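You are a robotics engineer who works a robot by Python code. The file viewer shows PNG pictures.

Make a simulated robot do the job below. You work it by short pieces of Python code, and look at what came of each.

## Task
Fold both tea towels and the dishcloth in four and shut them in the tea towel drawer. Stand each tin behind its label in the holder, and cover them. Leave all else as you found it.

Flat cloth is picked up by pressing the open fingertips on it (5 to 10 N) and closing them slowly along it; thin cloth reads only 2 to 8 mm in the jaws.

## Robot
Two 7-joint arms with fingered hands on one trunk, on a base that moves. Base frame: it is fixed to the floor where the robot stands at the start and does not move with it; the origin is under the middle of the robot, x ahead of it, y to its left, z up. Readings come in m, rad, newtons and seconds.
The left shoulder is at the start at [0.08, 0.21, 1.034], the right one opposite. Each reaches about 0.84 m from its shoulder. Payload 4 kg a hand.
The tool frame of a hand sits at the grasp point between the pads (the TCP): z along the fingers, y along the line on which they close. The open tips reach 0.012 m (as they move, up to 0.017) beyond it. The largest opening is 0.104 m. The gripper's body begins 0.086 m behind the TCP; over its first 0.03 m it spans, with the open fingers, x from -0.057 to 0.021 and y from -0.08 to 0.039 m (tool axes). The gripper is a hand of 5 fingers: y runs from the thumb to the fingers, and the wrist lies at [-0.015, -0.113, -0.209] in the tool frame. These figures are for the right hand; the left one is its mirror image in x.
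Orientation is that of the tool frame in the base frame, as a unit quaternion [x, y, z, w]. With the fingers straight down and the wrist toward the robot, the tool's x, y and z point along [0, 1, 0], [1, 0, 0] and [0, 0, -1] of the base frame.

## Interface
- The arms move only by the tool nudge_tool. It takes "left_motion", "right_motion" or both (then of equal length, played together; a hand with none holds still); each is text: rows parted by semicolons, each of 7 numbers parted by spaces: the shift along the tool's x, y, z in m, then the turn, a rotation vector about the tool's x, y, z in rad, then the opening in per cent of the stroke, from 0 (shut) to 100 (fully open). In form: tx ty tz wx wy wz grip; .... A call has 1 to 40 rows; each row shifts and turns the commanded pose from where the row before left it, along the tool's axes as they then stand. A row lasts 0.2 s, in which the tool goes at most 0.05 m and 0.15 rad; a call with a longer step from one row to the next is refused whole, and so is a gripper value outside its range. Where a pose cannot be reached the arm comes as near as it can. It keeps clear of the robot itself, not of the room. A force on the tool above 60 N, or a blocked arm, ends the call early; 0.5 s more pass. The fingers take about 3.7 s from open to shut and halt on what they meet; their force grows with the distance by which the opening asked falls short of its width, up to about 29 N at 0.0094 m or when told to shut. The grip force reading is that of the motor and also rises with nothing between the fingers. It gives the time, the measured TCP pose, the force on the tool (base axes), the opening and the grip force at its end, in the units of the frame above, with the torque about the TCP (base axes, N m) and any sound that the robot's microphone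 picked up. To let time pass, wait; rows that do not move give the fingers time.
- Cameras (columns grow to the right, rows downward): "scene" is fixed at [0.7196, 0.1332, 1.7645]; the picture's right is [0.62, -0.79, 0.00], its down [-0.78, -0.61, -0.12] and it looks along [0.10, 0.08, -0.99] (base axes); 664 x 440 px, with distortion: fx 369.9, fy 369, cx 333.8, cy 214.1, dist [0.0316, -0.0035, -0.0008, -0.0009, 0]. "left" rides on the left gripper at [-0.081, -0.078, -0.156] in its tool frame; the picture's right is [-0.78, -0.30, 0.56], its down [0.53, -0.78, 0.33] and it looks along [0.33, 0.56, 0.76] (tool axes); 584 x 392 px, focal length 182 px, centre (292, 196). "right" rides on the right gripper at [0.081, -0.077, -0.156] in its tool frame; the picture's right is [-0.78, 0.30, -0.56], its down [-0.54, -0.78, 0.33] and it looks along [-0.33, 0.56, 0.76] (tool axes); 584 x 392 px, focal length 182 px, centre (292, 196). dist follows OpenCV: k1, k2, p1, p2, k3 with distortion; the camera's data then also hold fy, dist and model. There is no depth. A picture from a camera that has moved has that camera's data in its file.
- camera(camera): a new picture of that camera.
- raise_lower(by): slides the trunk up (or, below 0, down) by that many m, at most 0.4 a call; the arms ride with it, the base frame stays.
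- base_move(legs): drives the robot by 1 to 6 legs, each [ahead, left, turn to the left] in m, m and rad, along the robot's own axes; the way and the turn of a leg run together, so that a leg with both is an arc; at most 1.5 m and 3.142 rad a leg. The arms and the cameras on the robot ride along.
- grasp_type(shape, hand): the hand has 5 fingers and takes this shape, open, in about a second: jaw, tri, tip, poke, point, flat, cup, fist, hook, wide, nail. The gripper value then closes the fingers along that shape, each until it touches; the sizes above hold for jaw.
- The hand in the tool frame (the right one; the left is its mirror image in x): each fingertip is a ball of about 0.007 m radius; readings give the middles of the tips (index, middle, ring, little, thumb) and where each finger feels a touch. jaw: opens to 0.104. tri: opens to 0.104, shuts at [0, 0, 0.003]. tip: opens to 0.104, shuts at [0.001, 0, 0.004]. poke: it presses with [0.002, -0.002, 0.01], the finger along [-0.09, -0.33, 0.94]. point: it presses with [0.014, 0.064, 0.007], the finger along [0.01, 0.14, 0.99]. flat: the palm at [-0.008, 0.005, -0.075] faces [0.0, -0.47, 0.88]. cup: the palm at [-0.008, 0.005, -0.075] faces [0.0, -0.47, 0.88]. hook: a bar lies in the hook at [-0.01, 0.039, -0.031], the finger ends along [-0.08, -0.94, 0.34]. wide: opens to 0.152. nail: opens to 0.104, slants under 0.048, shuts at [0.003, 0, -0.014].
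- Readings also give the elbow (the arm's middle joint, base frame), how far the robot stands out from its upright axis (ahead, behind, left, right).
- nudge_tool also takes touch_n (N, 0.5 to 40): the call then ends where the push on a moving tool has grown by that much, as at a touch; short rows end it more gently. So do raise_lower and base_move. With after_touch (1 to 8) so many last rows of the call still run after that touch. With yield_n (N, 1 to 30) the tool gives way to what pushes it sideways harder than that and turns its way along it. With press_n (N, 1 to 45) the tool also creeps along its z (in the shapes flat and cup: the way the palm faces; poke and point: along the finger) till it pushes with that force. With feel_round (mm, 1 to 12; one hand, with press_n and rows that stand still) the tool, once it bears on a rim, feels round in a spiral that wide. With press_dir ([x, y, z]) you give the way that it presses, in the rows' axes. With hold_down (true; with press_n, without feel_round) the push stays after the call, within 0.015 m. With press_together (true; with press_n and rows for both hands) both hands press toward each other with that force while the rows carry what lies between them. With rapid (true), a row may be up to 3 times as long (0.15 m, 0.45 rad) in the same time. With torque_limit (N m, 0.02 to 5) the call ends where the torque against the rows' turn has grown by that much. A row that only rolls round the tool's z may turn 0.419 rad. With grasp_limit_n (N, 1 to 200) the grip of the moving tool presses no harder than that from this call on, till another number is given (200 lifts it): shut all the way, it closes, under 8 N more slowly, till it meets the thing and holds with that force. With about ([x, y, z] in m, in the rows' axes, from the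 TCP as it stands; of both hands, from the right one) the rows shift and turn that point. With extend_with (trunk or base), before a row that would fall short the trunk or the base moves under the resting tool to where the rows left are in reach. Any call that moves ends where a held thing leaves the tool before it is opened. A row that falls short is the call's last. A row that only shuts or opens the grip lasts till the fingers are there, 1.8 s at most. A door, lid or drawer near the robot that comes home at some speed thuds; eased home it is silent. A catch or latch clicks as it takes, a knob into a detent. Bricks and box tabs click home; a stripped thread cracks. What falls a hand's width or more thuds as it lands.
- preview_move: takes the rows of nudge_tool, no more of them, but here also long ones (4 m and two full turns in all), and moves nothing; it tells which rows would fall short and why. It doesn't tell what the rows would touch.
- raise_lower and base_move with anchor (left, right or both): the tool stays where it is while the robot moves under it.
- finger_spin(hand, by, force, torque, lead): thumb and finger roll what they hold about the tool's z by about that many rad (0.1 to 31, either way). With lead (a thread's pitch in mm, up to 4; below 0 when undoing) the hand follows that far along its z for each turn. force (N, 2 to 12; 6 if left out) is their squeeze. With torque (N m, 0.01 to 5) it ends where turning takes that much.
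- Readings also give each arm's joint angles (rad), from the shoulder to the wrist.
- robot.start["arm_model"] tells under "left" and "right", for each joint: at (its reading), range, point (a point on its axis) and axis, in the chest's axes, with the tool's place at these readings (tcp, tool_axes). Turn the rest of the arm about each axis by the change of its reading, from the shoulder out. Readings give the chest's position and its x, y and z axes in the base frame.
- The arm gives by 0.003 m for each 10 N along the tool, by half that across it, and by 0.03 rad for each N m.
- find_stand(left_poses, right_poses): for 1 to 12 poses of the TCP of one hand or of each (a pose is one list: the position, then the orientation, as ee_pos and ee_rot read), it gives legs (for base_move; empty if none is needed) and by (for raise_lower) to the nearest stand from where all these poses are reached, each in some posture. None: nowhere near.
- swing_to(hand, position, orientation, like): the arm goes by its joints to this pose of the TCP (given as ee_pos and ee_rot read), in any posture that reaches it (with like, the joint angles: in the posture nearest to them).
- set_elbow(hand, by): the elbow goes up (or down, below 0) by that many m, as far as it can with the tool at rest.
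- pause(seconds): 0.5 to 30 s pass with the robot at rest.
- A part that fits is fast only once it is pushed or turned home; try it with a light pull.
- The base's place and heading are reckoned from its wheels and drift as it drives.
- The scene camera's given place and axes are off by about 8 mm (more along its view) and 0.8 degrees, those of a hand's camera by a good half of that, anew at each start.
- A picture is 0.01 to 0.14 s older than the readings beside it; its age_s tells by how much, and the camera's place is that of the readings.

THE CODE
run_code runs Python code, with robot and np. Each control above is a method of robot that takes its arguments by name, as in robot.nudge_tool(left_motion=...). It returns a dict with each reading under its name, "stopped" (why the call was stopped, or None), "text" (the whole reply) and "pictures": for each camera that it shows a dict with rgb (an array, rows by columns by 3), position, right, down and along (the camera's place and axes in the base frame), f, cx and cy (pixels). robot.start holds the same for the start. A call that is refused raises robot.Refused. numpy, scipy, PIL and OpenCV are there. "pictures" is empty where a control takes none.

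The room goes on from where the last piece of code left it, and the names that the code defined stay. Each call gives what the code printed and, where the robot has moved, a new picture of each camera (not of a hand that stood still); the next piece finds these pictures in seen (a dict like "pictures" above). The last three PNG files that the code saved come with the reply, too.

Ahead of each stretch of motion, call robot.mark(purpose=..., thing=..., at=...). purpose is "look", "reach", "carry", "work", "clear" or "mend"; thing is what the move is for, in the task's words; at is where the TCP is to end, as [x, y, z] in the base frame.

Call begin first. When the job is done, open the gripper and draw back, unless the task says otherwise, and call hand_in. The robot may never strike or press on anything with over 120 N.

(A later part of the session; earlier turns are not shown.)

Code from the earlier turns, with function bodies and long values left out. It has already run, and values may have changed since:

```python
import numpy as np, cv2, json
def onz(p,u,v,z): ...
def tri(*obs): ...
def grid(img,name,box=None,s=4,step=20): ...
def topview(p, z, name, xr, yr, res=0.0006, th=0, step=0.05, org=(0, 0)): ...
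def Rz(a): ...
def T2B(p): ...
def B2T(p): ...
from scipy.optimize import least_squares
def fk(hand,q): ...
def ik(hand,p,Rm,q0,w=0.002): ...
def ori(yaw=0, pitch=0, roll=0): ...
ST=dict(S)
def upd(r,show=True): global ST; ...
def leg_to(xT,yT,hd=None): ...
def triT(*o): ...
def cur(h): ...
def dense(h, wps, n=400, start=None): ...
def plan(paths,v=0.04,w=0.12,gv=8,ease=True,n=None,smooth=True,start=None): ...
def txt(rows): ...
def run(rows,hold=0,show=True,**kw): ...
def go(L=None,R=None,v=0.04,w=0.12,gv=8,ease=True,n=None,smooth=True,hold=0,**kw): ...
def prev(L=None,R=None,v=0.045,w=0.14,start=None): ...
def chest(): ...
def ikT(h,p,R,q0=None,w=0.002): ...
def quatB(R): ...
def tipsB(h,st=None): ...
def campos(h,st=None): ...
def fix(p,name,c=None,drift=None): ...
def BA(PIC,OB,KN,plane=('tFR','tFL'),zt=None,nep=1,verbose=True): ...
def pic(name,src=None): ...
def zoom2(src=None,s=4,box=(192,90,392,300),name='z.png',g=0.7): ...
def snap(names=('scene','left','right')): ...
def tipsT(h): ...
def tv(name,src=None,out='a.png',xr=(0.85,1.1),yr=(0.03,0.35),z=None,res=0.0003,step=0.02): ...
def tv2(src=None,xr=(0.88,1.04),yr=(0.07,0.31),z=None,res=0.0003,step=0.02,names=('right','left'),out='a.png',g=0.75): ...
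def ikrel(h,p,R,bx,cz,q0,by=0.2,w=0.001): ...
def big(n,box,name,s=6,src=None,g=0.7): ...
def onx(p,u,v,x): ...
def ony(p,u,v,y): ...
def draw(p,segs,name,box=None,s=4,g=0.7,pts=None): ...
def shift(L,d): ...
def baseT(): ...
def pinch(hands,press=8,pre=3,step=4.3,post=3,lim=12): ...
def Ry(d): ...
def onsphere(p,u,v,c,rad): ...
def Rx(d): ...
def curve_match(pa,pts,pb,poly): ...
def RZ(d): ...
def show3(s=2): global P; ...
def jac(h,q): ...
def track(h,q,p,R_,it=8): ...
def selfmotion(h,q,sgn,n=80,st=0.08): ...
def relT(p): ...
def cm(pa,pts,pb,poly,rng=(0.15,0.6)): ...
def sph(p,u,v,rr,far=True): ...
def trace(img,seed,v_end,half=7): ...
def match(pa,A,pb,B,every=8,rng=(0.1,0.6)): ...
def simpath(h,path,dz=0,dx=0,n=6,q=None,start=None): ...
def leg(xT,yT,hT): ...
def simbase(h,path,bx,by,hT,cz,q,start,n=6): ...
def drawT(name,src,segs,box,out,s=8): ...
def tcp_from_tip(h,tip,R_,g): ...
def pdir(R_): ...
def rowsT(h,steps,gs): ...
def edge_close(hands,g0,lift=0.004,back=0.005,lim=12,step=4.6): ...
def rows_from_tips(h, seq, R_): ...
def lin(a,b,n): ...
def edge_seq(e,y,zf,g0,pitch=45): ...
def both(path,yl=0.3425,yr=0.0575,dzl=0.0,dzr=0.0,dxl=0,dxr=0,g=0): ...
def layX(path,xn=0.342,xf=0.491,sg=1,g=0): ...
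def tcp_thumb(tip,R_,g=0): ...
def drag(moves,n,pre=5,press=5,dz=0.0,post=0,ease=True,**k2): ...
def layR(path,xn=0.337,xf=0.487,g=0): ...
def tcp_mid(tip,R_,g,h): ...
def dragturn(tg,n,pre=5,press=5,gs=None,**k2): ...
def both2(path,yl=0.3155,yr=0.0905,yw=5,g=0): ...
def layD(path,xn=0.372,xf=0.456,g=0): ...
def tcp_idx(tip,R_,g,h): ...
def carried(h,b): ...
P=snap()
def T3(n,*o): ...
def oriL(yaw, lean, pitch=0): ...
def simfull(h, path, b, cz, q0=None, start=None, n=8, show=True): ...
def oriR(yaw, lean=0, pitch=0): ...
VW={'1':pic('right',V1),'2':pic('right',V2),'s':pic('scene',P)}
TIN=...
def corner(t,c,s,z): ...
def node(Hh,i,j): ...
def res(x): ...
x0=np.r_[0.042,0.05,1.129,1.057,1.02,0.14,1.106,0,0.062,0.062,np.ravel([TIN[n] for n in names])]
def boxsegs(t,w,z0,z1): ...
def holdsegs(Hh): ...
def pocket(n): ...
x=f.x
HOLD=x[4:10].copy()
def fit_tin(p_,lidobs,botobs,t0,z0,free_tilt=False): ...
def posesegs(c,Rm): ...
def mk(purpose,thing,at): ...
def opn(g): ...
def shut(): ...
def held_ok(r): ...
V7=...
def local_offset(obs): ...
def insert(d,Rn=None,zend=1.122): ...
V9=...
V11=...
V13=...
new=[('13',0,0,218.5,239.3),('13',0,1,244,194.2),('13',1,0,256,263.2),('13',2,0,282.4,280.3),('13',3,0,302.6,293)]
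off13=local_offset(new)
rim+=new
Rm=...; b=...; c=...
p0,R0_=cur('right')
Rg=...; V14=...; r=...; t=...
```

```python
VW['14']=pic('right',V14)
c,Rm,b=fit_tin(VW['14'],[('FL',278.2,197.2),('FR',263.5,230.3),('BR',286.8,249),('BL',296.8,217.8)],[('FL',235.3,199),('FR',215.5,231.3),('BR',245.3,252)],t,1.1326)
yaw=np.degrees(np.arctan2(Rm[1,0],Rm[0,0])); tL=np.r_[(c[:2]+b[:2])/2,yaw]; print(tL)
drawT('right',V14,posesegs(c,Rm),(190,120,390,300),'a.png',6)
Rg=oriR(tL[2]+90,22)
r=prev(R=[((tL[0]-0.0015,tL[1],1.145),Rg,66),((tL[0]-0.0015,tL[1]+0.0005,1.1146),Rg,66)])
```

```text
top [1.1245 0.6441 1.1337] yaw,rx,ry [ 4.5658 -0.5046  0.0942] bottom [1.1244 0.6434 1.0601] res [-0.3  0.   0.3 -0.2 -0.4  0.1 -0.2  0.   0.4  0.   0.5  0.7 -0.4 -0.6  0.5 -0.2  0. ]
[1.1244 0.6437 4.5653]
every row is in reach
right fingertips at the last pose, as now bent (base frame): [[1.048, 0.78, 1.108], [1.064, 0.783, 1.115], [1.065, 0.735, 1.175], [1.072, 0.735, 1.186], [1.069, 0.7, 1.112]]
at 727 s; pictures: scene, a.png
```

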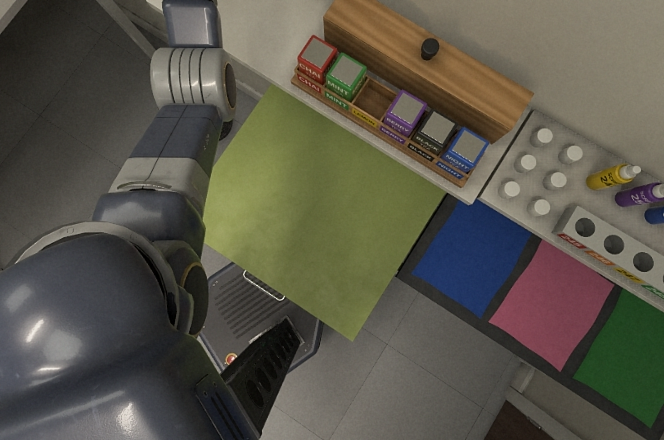

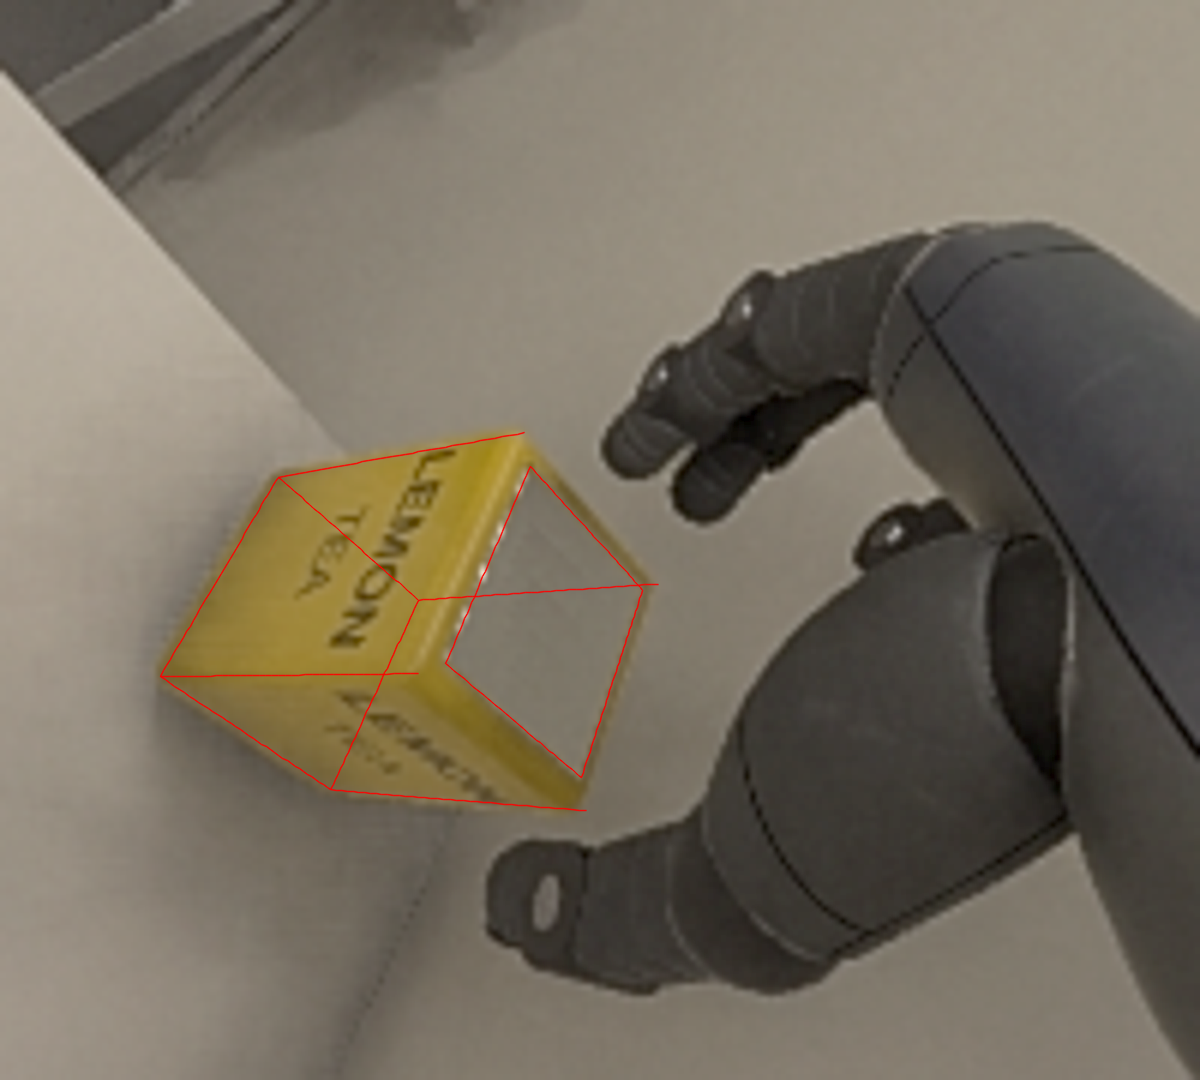

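```python
r=go(R=[((tL[0]-0.0015,tL[1]-0.0005,1.149),Rg,66),((tL[0]-0.0015,tL[1],1.1146),Rg,66)],v=0.011)
r=shut()
if held_ok(r):
    pk=pocket('LEMON'); Rp=oriR(HOLD[3],22)
    mk('carry','LEMON tin',(pk[0],pk[1],1.129))
    p=[((1.112,0.632,1.15),oriR(92,22),30),((1.07,0.52,1.205),oriR(64,22),30),((1.03,0.36,1.224),oriR(24,22),30),((1.018,0.24,1.224),oriR(4,22),30),((pk[0],pk[1]+0.003,1.216),Rp,30),((pk[0],pk[1]+0.001,1.176),Rp,30)]
    r=prev(R=p)
    if 'fall short' not in r['text']:
        r=go(R=p,v=0.034); print(r.get('right_touch'))
        V15=snap(('right','scene'))
        big('right',(135,130,385,335),'a.png',6,V15,0.55)
```

```text
t 728.9 stopped None
  left T [0.4237 0.7264 1.1389] F [-1.9 -2.1  1. ] gap 0.0158 gf 0.0 elb [0.21 0.5  1.17] q [ 0.4   0.54 -0.33  1.65  0.75 -1.75 -0.82]
  right T [1.1231 0.6443 1.114 ] F [-0.7  0.8  1.5] gap 0.069 gf 0.1 elb [0.82 0.35 1.29] q [ 0.55  1.13  0.04  0.46  0.43 -0.99 -1.32]
  >> ["right joints allow a turn about the tool's z of: [1.92, -0.175]"]
gap 0.0479 gf 11.9 [[0.0099, 0.0258, 0.0043], [-0.0077, 0.0263, 0.0038], None, None, [0.0, -0.0278, 0.0033]]
every row is in reach
right fingertips at the last pose, as now bent (base frame): [[1.027, 0.274, 1.171], [1.029, 0.258, 1.177], [0.992, 0.265, 1.248], [0.991, 0.256, 1.257], [0.964, 0.261, 1.175]]
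t 736.1 stopped None
  left T [0.4237 0.7263 1.1389] F [-1.8  0.9  1.1] gap 0.0158 gf 0.1 elb [0.21 0.5  1.17] q [ 0.4   0.54 -0.33  1.64  0.75 -1.75 -0.82]
  right T [1.0169 0.1754 1.178 ] F [-3.2 -1.6  1.5] gap 0.0479 gf 12.0 elb [0.7  0.24 1.15] q [ 0.84  0.42  0.24  1.94 -0.45 -1.66 -0.26]
  >> ["right joints allow a turn about the tool's z of: [3.142, -0.873]"]
[[0.0088, 0.0263, 0.0036], [-0.0087, 0.0257, 0.0038], None, None, [0.0002, -0.0283, 0.0029]]
at 736 s; pictures: scene, right, a.png
```

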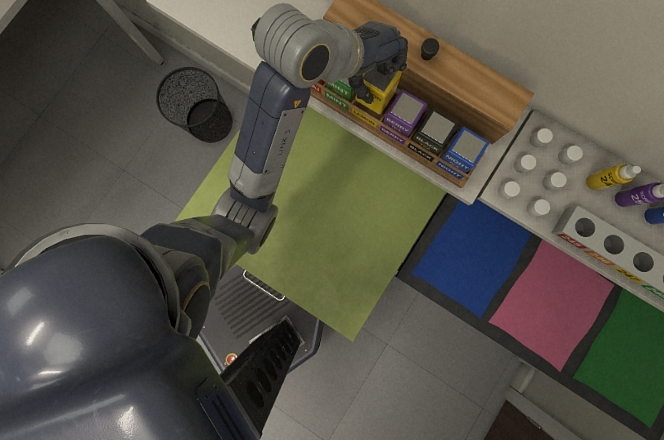

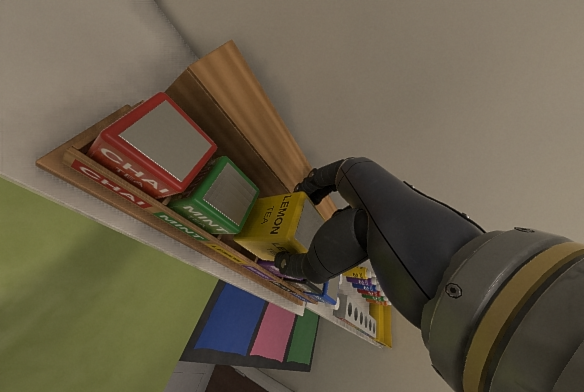

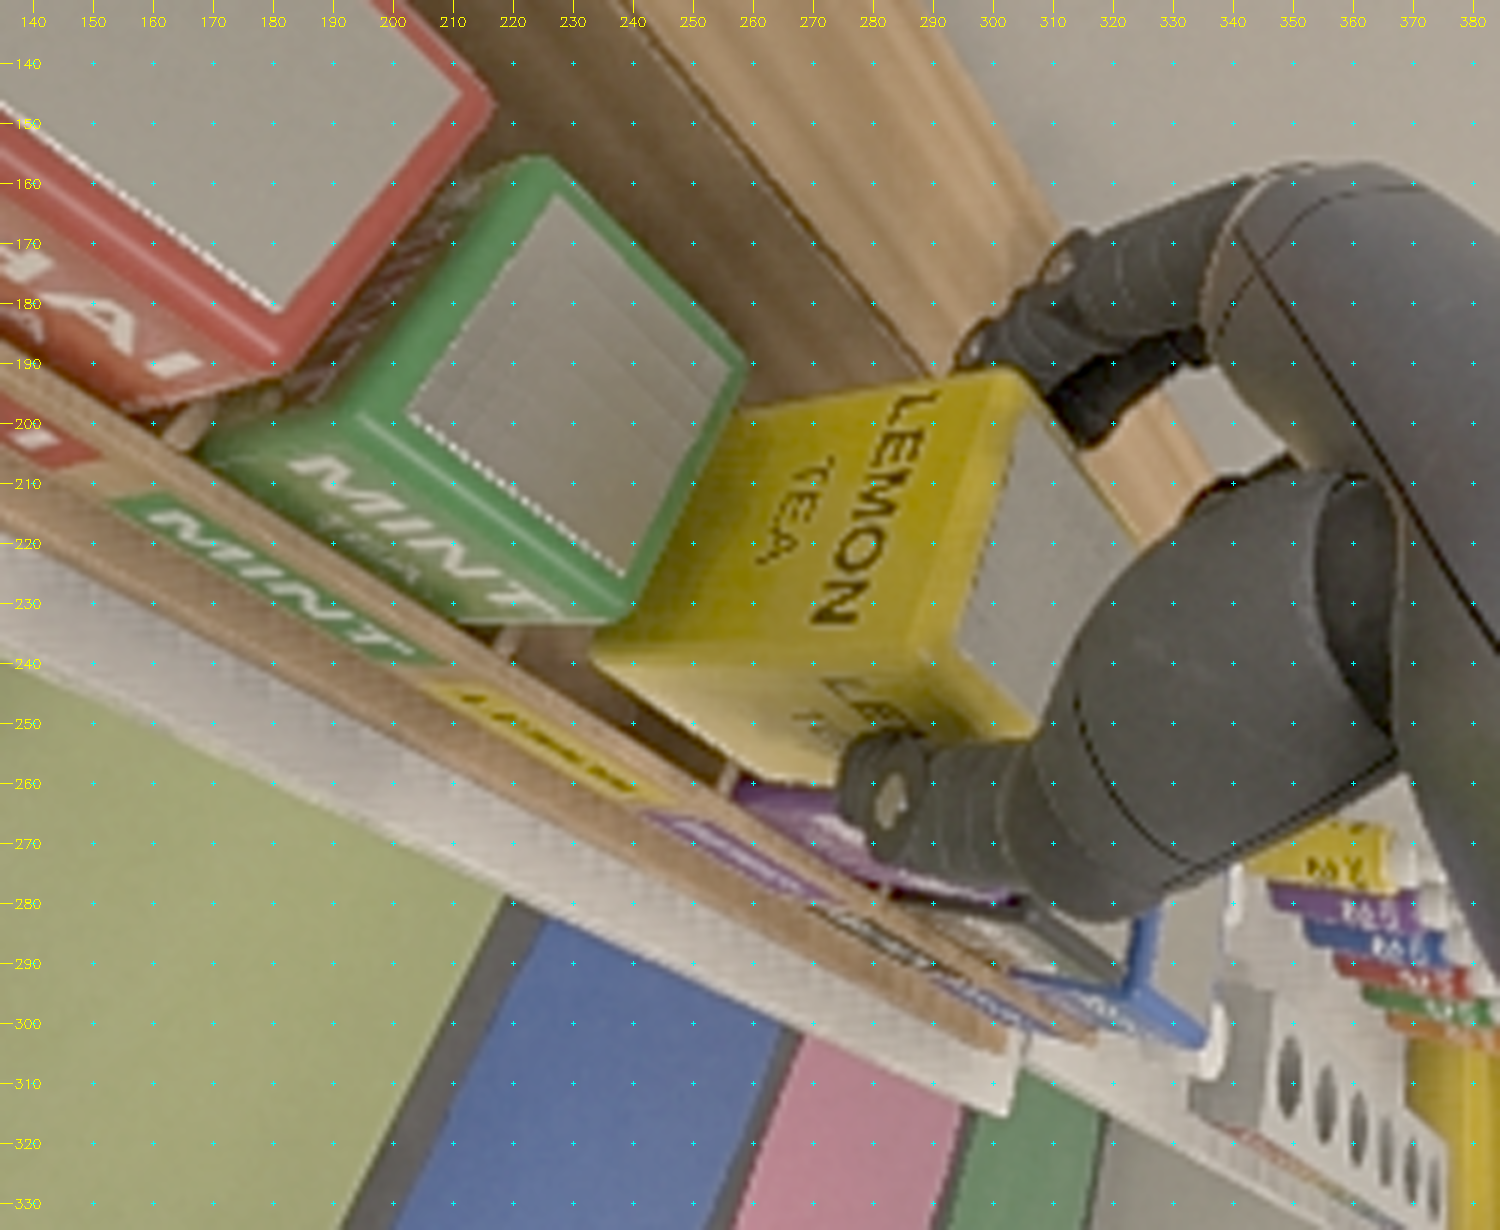

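```python
VW['15']=pic('right',V15)
new=[('15',1,0,162.2,205.5),('15',2,0,217.8,240.2),('15',3,0,255,263.2)]
off15=local_offset(new); rim+=new
c,Rm,b=fit_tin(VW['15'],[('BL',305.6,197),('FL',293.6,236.4)],[('FL',232.3,238.8),('FR',260.8,257.6)],(1.016,0.174,0),1.178+0.020)
print('pocket',pocket('LEMON')+off15,'delta',pocket('LEMON')+off15-b)
big('right',(20,0,340,200),'a.png',5,V7,0.6)
big('right',(170,50,260,130),'b.png',14,V9,0.45)
big('right',(20,25,260,190),'c.png',6,V15,0.6)
```

```text
rim offsets mm [[0.1, -0.1], [0.1, -0.9], [0.3, -1.1]]
top [1.0181 0.1743 1.1983] yaw,rx,ry [0.1659 0.6519 1.138 ] bottom [1.0167 0.1752 1.1247] res [-0.4  0.2  0.2  0.1 -0.3 -0.6  0.5  0.2  0.1  0.2  0.4]
pocket [1.0164 0.1732 1.1094] delta [-0.0002 -0.0019 -0.0153]
at 736 s; pictures: a.png, b.png, c.png
```

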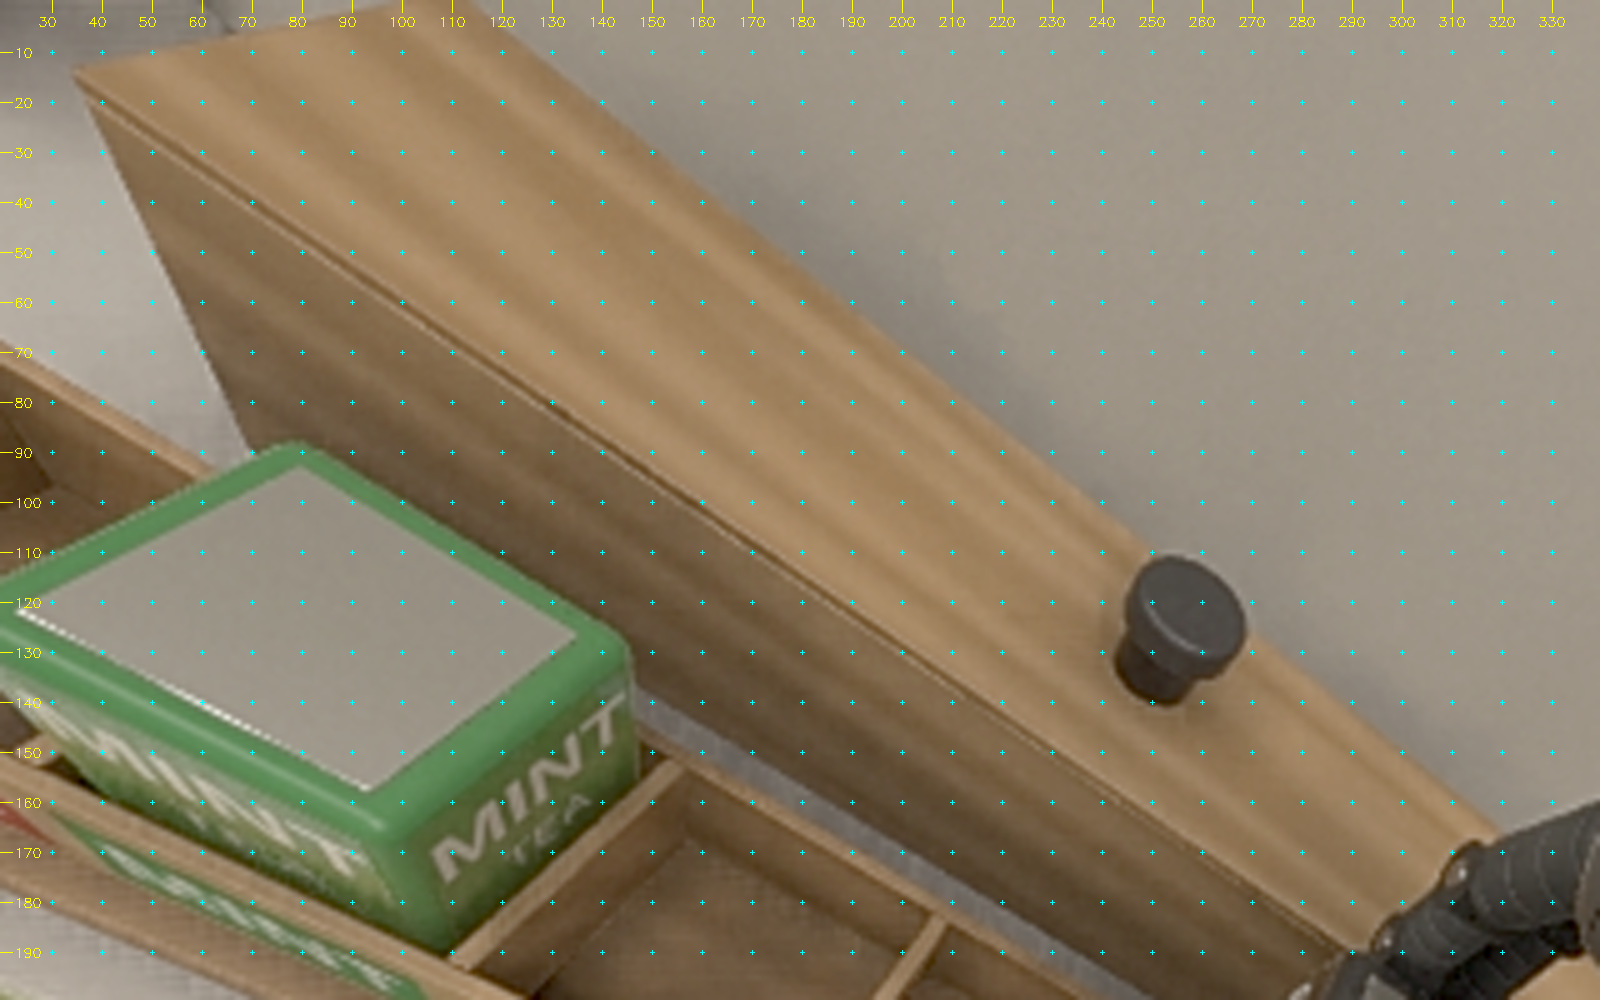

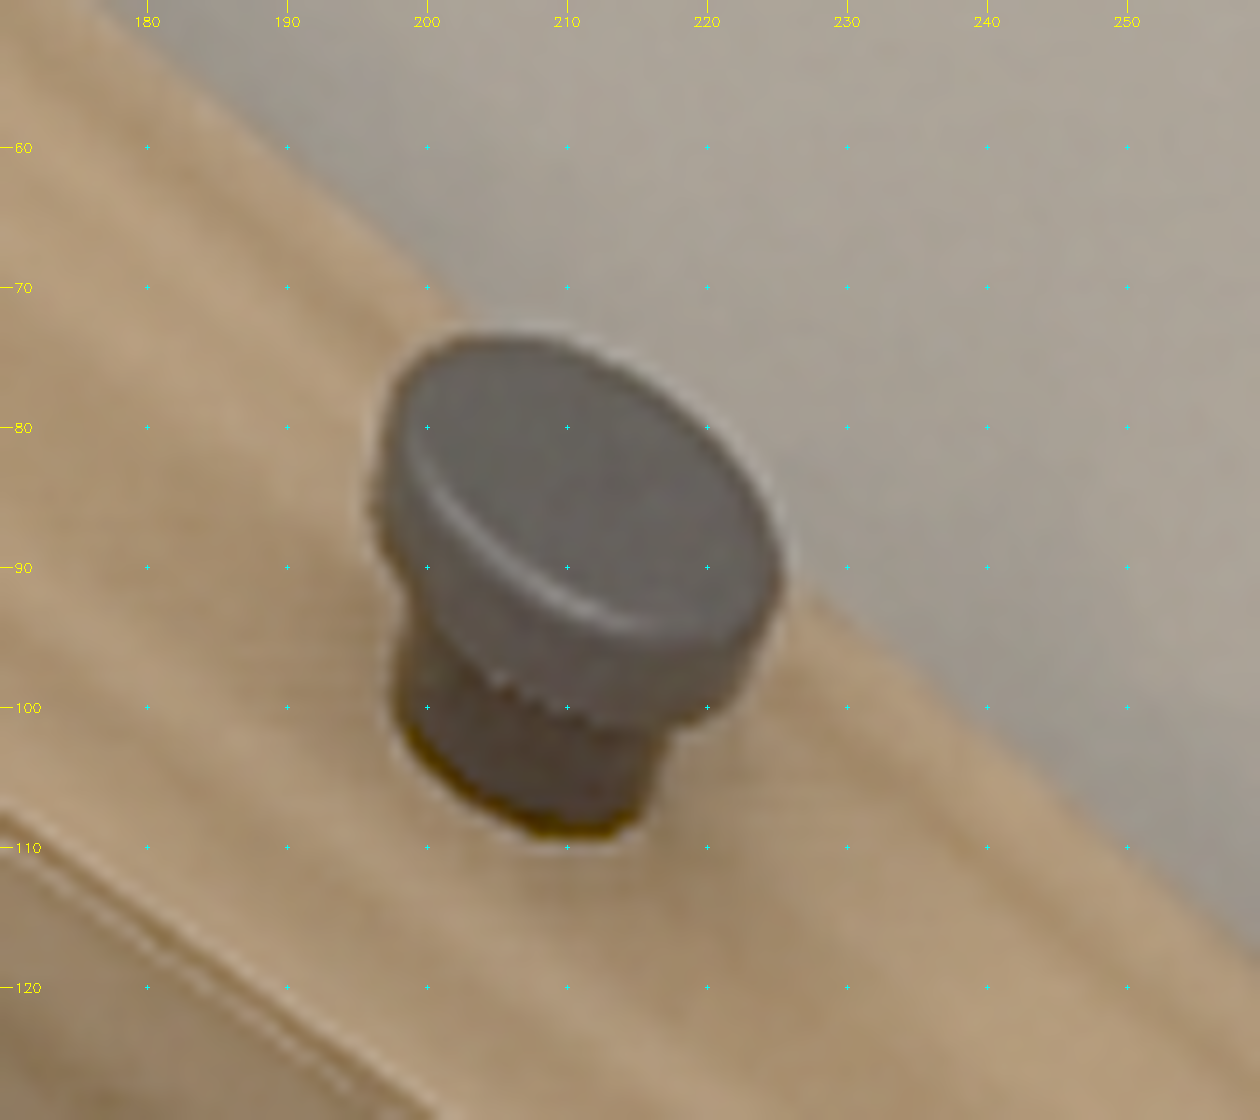

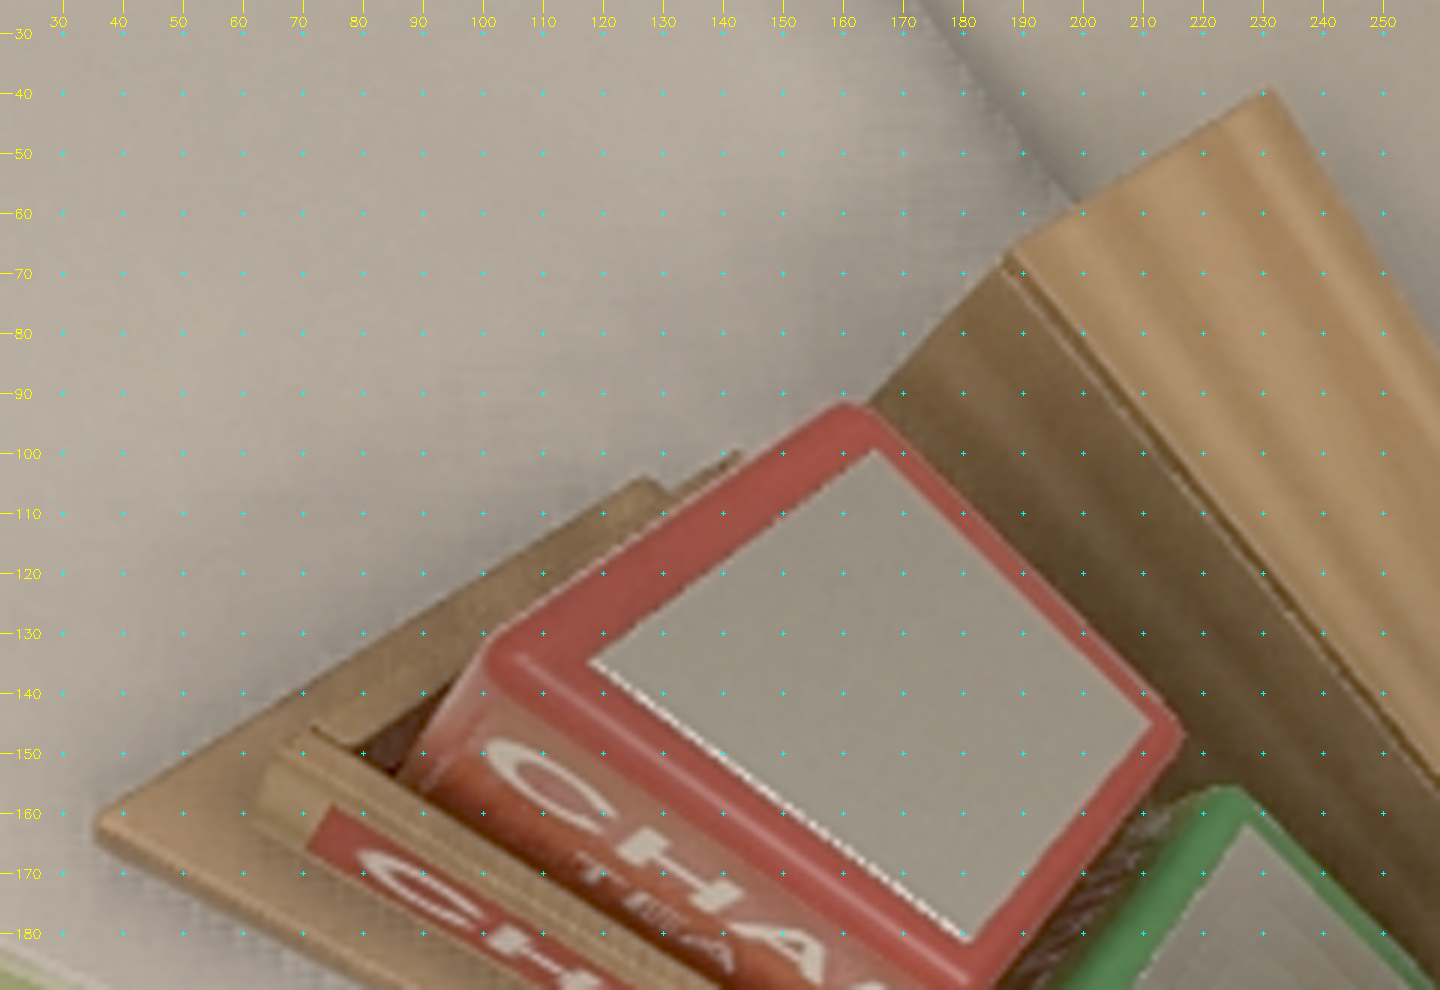

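```python
f=least_squares(res,x,x_scale=np.where(np.abs(x0)>2,1,0.01)); x=f.x; HOLD2=x[4:10].copy(); print('holder',HOLD2,'rms',np.sqrt(np.mean(f.fun**2)))
W=VW
cFL=T3('cover top FL',(W['7'],34.3,13.7),(W['15'],187.8,66),(W['13'],273.3,169.3))
cBL=T3('cover top BL',(W['15'],231.3,39),(W['13'],292,133.5))
T3('cover bot FL',(W['13'],233.3,179.5),(W['5'],216.5,177),(W['1'],353.6,269),(W['2'],289.3,209.8))
print('bot BL',B2T(onz(W['13'],254,148,1.059)))
kt=T3('knob top',(W['7'],257.3,120),(W['9'],211.7,84),(W['11'],303,148))
T3('knob base',(W['7'],250.7,133),(W['9'],206.8,101),(W['11'],289.5,152.5))
T3('plate top FL',(W['15'],35.5,161.3),(W['13'],187.5,242),(W['5'],162.5,235),(W['3'],289.5,319.3))
T3('plate top BL',(W['15'],127,103.8),(W['13'],224.5,187.7),(W['5'],202.5,183.5))
for v,u,vv in(('7',100,55.6),('7',200,129),('7',285,186),('9',170,107.3),('9',201,128.8),('9',282,187.5),('15',240,130),('15',288,189)):
    print('front edge',v,B2T(onz(W[v],u,vv,cFL[2])))
for v,u,vv in(('7',140,17),('7',240,103),('7',318,166),('9',200,69),('9',260,118)):
    print('back edge',v,B2T(onz(W[v],u,vv,cFL[2])))
def circ(c,r_,z): 
    a=np.linspace(0,2*np.pi,25); Q=[np.array([c[0]+r_*np.cos(k),c[1]+r_*np.sin(k),z]) for k in a]; return list(zip(Q[:-1],Q[1:]))
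S=circ(kt,0.015,kt[2])+circ(kt,0.015,kt[2]-0.012)+circ(kt,0.011,cFL[2])
drawT('right',V9,S,(180,60,240,120),'a.png',14); drawT('right',V11,S,(270,120,330,180),'b.png',14)
tv('scene',P,'c.png',(1.05,1.2),(-0.09,0.36),cFL[2]-0.0034,0.0003,0.02)
```

```text
holder [ 1.016   0.1429  1.1094 -0.3605  0.062   0.0606] rms 0.3814069539023761
cover top FL [1.0839 0.3291 1.1416] [0.0002 0.0005 0.0004]
cover top BL [1.1607 0.3283 1.1417] [0.0003 0.0003]
cover bot FL [1.0848 0.328  1.0586] [0.0005 0.0004 0.0011 0.0003]
bot BL [1.1608 0.328  1.059 ]
knob top [1.1221 0.136  1.1677] [0.0005 0.0003 0.0006]
knob base [1.121  0.1352 1.1445] [0.0004 0.0009 0.0009]
plate top FL [0.9769 0.339  1.0731] [0.0004 0.0009 0.0003 0.0009]
plate top BL [1.0577 0.3384 1.072 ] [0.0005 0.0001 0.0007]
front edge 7 [1.0869 0.2829 1.1416]
front edge 7 [1.0816 0.1808 1.1416]
front edge 7 [1.0827 0.0613 1.1416]
front edge 9 [1.0824 0.154  1.1416]
front edge 9 [1.0826 0.1192 1.1416]
front edge 9 [1.0796 0.0032 1.1416]
front edge 15 [1.084  0.264  1.1416]
front edge 15 [1.0834 0.1668 1.1416]
back edge 7 [1.1666 0.3032 1.1416]
back edge 7 [1.1577 0.168  1.1416]
back edge 7 [1.1557 0.0208 1.1416]
back edge 9 [1.1603 0.168  1.1416]
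back edge 9 [1.1599 0.0761 1.1416]
at 736 s; pictures: a.png, b.png, c.png
```

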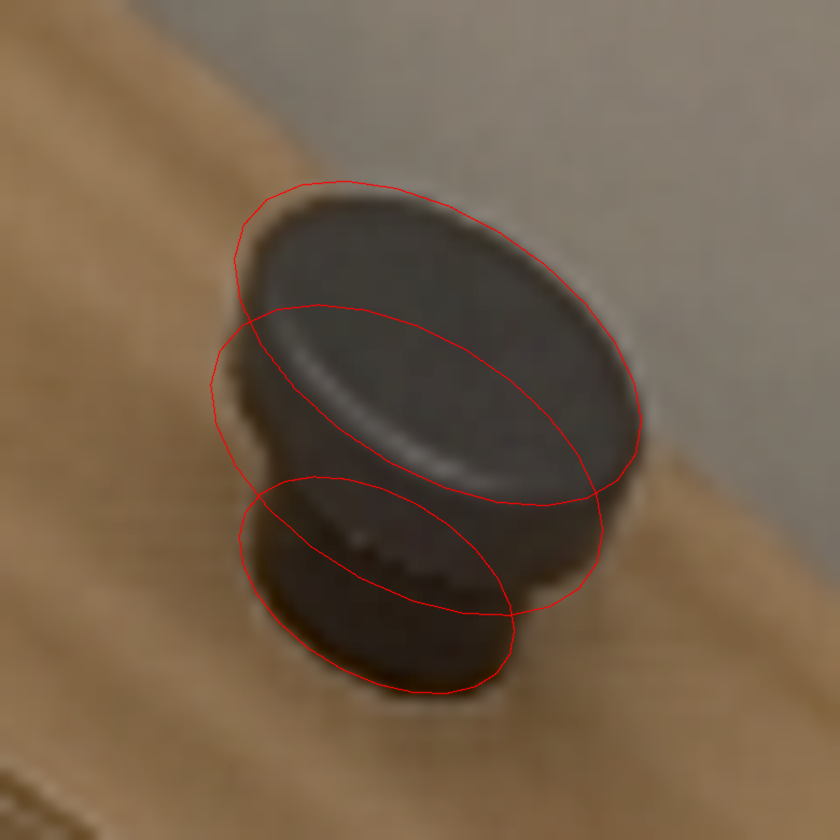

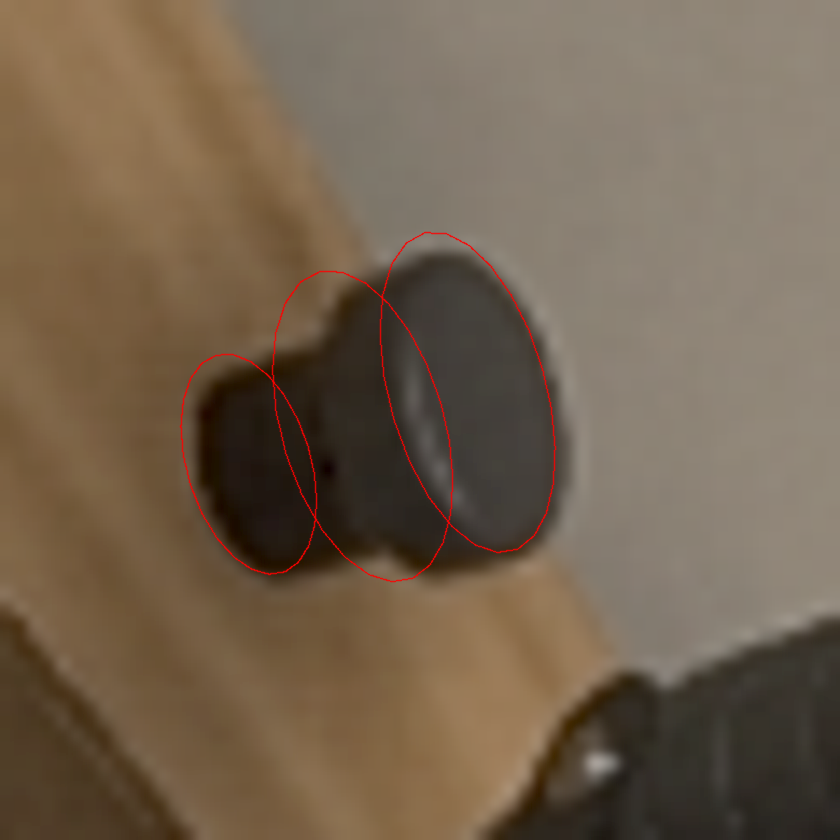

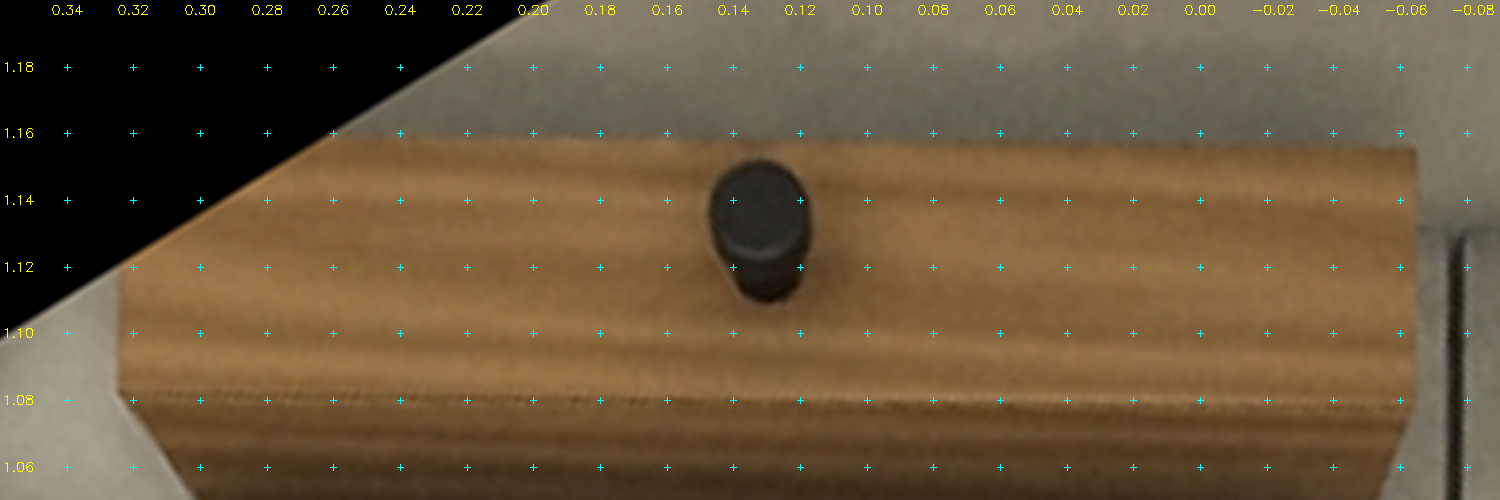

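```python
r=insert((-0.0007,-0.0019),RZ(-0.3)@cur('right')[1],1.121)
p0,R0_=cur('right')
KN=np.array([1.1217,0.135])
for pit in(0,6):
    Rk=ori(-0.4,pit)
    p=[((p0[0],p0[1],1.168),R0_,62),((1.055,0.16,1.197),oriR(0,12,pit/2),54),((KN[0]-0.002,KN[1],1.188),Rk,44),((KN[0],KN[1],1.154),Rk,44),((KN[0],KN[1],1.26),Rk,44),((1.016,0.143,1.26),Rk,44),((1.016,0.143,1.168),Rk,44)]
    rr=prev(R=p)
    Q=simbase('right',p,*baseT()[0],baseT()[1],ST['chest position'][2],ST['right_joint angles'],cur('right'));print(Q[:,5])
```

```text
t 739.3 stopped stopped in row 12 (right hand): the force on the tool changed by as much as was asked; the commanded pose now lies on the row's line, as far along as the tool got
  left T [0.4235 0.7265 1.1387] F [-0.6 -1.5  1. ] gap 0.0158 gf 0.2 elb [0.21 0.5  1.17] q [ 0.4   0.54 -0.33  1.64  0.75 -1.75 -0.82]
  right T [1.0164 0.1738 1.1274] F [-2.4  1.3  2.1] gap 0.0479 gf 11.9 elb [0.66 0.23 1.14] q [ 0.83  0.28  0.25  1.89 -0.43 -1.49 -0.17]
  >> ["right joints allow a turn about the tool's z of: [3.142, -1.222]", "stopped in row 12 (right hand): the force on the tool changed by as much as was asked; the commanded pose now lies on the row's line, as far along as the tool got"]
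every row is in reach
right fingertips at the last pose, as now bent (base frame): [[1.029, 0.242, 1.163], [1.031, 0.225, 1.163], [0.998, 0.206, 1.233], [0.998, 0.194, 1.238], [0.966, 0.228, 1.164]]
[-1.49 -1.62 -1.69 -1.59 -1.5  -1.76 -2.01 -1.72]
every row is in reach
right fingertips at the last pose, as now bent (base frame): [[1.029, 0.242, 1.166], [1.031, 0.225, 1.166], [0.991, 0.206, 1.232], [0.991, 0.194, 1.237], [0.967, 0.228, 1.161]]
[-1.49 -1.62 -1.64 -1.5  -1.4  -1.68 -1.92 -1.6 ]
at 739 s; pictures: scene, right
```

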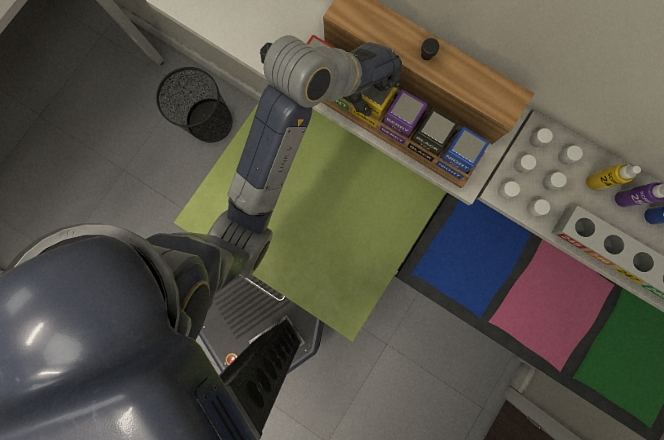

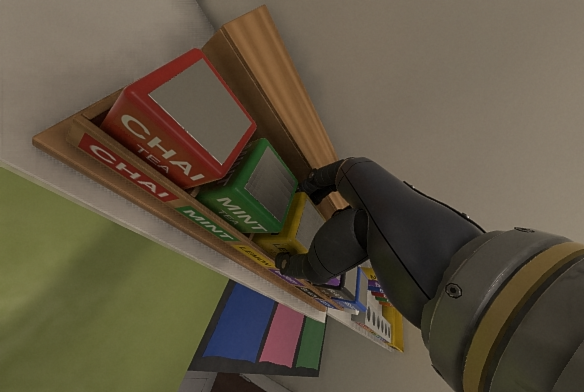

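```python
Rk=ori(-0.4,4); p0,R0_=cur('right')
up=((p0[0],p0[1]+0.002,1.168),R0_,62)
p=[up,((1.052,0.162,1.197),oriR(0,12,2),55),((1.105,0.139,1.197),oriR(-0.4,2,4),47),((KN[0]-0.001,KN[1],1.186),Rk,44)]
rr=prev(R=p+[((KN[0],KN[1],1.1646),Rk,44),((KN[0],KN[1],1.268),Rk,44),((1.016,0.143,1.268),Rk,44)])
if 'fall short' not in rr['text']:
    mk('clear','LEMON tin',up[0]); r=opn(62); print(r['right_finger_gap'],r.get('right_touch'))
    mk('reach','cover',(KN[0],KN[1],1.1646))
    r=go(R=p,v=0.025)
    V16=snap(('right','scene'))
    drawT('right',V16,circ(KN,0.014,1.1677)+circ(KN,0.014,1.157)+circ(KN,0.0105,1.1416),(230,160,350,300),'a.png',8)
    big('scene',(280,10,540,200),'b.png',5,V16)
    print(tipsT('right'))
```

```text
every row is in reach
right fingertips at the last pose, as now bent (base frame): [[1.03, 0.242, 1.265], [1.032, 0.225, 1.265], [0.994, 0.206, 1.332], [0.994, 0.194, 1.337], [0.968, 0.228, 1.262]]
0.064 None
t 743.1 stopped None
  left T [0.424  0.7263 1.1389] F [-1.3 -1.5  0.2] gap 0.0158 gf 0.1 elb [0.21 0.5  1.17] q [ 0.4   0.54 -0.33  1.64  0.76 -1.75 -0.82]
  right T [1.1207 0.1343 1.1861] F [-3.   1.6  1.8] gap 0.0464 gf 0.1 elb [0.78 0.23 1.2 ] q [ 1.06  0.72  0.46  1.56 -0.07 -1.52 -0.37]
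  >> ["right joints allow a turn about the tool's z of: [2.618, -2.094]"]
[[1.1509 0.1426 1.1841]
 [1.1509 0.1242 1.1842]
 [1.1093 0.109  1.2405]
 [1.1082 0.0985 1.2474]
 [1.09   0.135  1.1806]]
at 743 s; pictures: scene, right, a.png, b.png
```

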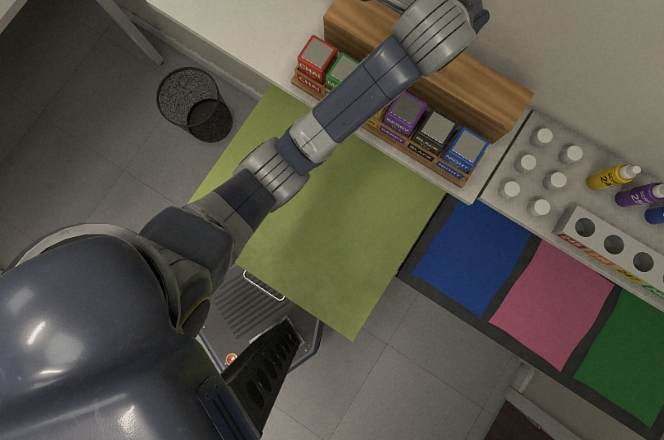

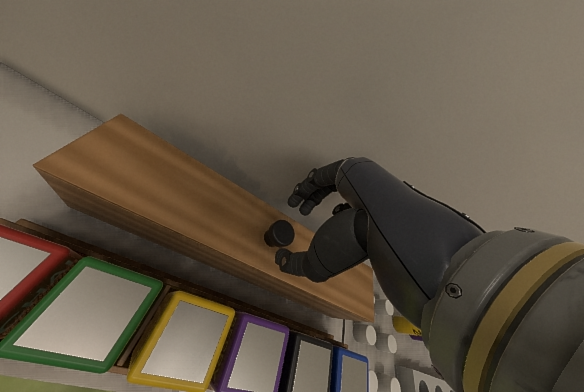

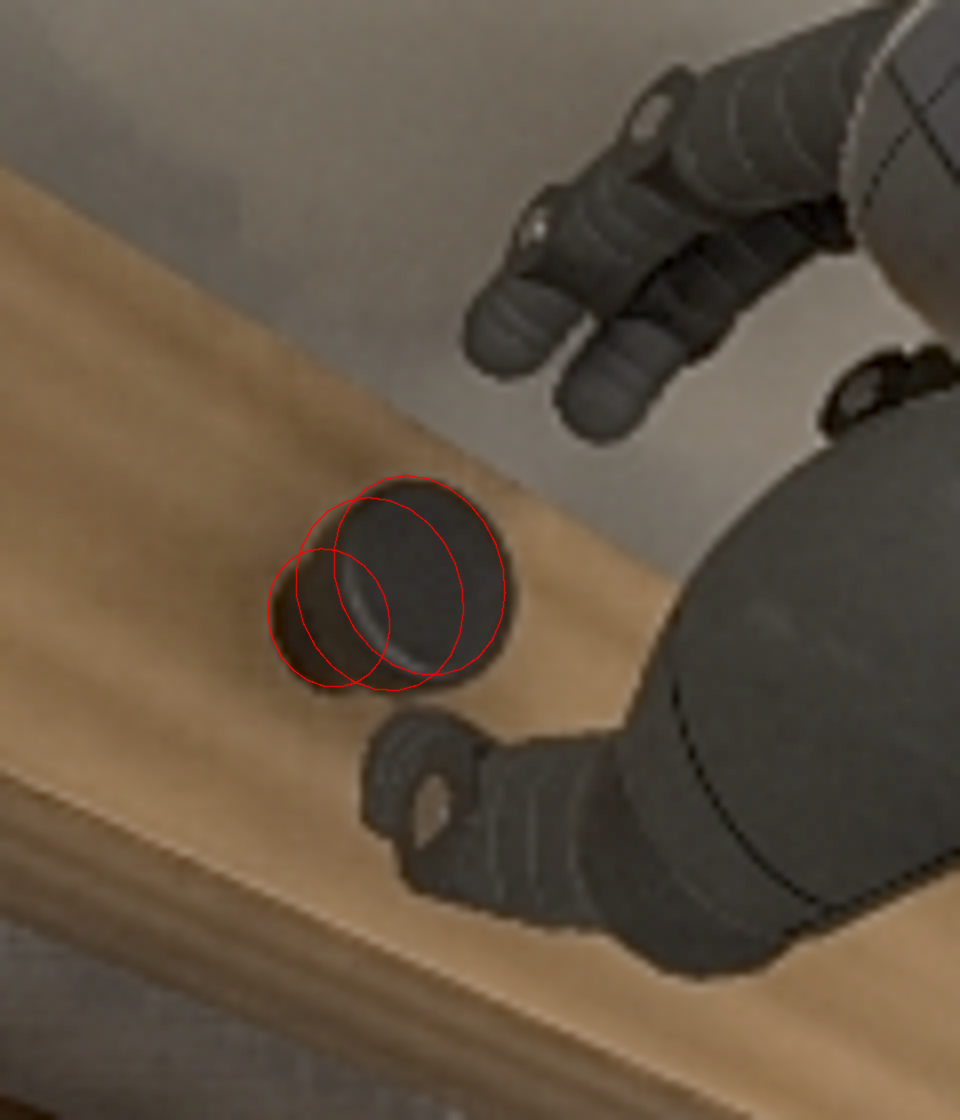

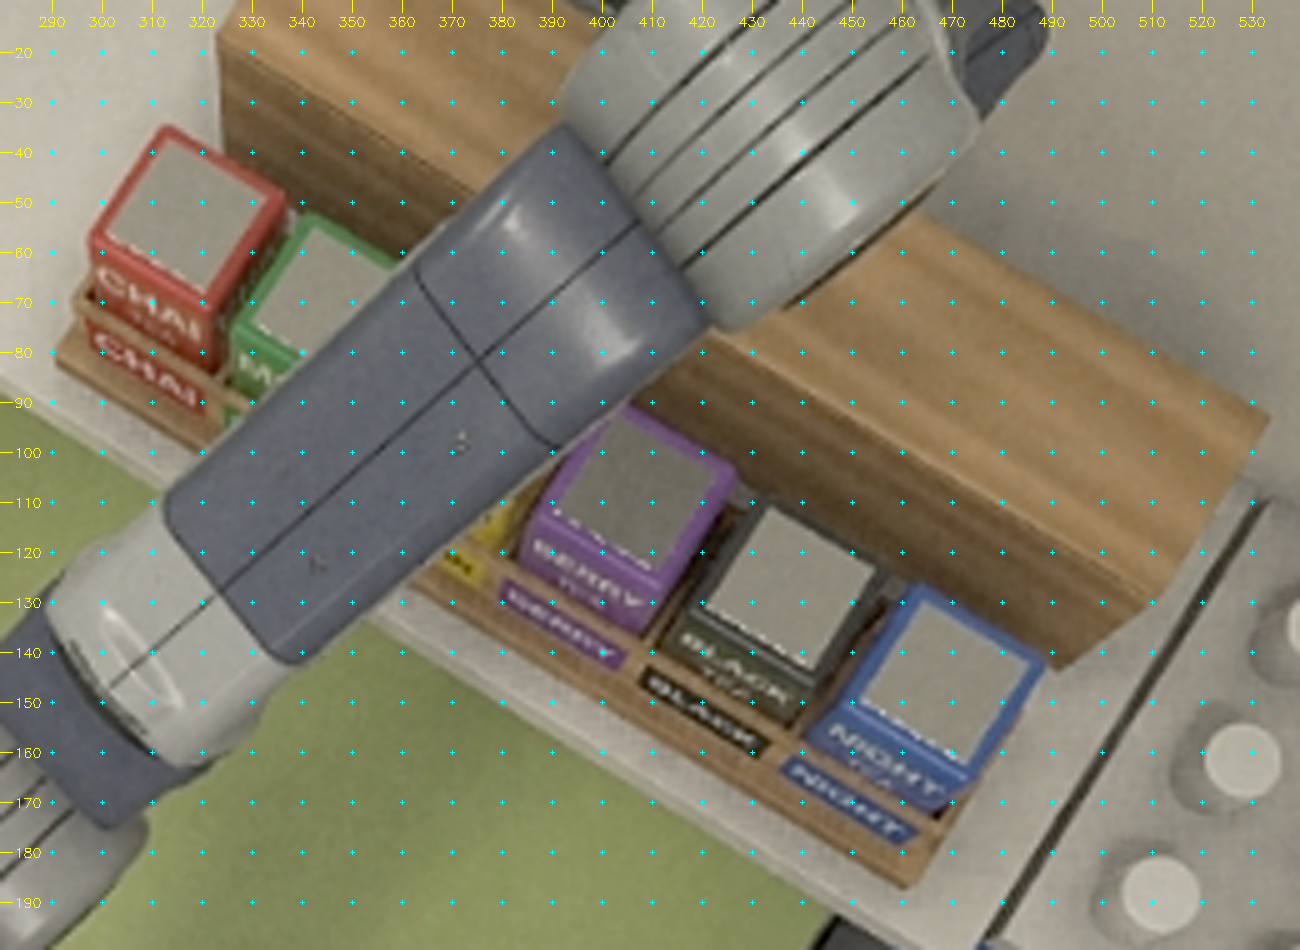

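```python
Rk=ori(-0.4,2)
r=go(R=[((1.1216,0.1346,1.1648),Rk,44)],v=0.009)
r=run({'right':[np.r_[np.zeros(6),5]]},hold=1,grasp_limit_n=20)
print(r['right_fingertips'],r.get('right_touch')); print(tipsT('right'))
V17=snap(('right','scene'))
big('right',(0,80,400,392),'a.png',4,V17,0.6)
```

```text
t 744.1 stopped None
  left T [0.4241 0.7262 1.139 ] F [-1.3 -1.3  0.3] gap 0.0158 gf 0.0 elb [0.21 0.5  1.17] q [ 0.4   0.54 -0.33  1.64  0.75 -1.75 -0.82]
  right T [1.1217 0.1344 1.1646] F [-1.4  1.1  2.2] gap 0.0466 gf 0.0 elb [0.78 0.23 1.2 ] q [ 1.06  0.7   0.46  1.51 -0.08 -1.5  -0.37]
  >> ["right joints allow a turn about the tool's z of: [2.443, -1.92]"]
t 745.7 stopped None
  left T [0.4241 0.7263 1.1389] F [-1.5 -1.3  0.3] gap 0.0158 gf 0.1 elb [0.21 0.5  1.17] q [ 0.4   0.54 -0.33  1.64  0.76 -1.75 -0.82]
  right T [1.1221 0.1349 1.1642] F [-1.5  0.3  2.5] gap 0.0223 gf 19.7 elb [0.78 0.23 1.2 ] q [ 1.06  0.7   0.46  1.51 -0.08 -1.5  -0.37]
  >> ["right joints allow a turn about the tool's z of: [2.443, -1.92]"]
[[0.0082, 0.0176, 0.0039], [-0.0094, 0.0167, 0.0025], [-0.0246, -0.0062, -0.0631], [-0.0367, -0.0069, -0.0697], [-0.0004, -0.0193, 0.002]] [[0.0071, 0.0143, 0.0037], [-0.0066, 0.0131, 0.004], None, None, [0.0017, -0.0151, 0.0034]]
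[[1.1398 0.143  1.1608]
 [1.1388 0.1254 1.1623]
 [1.1138 0.1106 1.2272]
 [1.1129 0.0986 1.2338]
 [1.1029 0.1345 1.1616]]
at 746 s; pictures: scene, right, a.png
```

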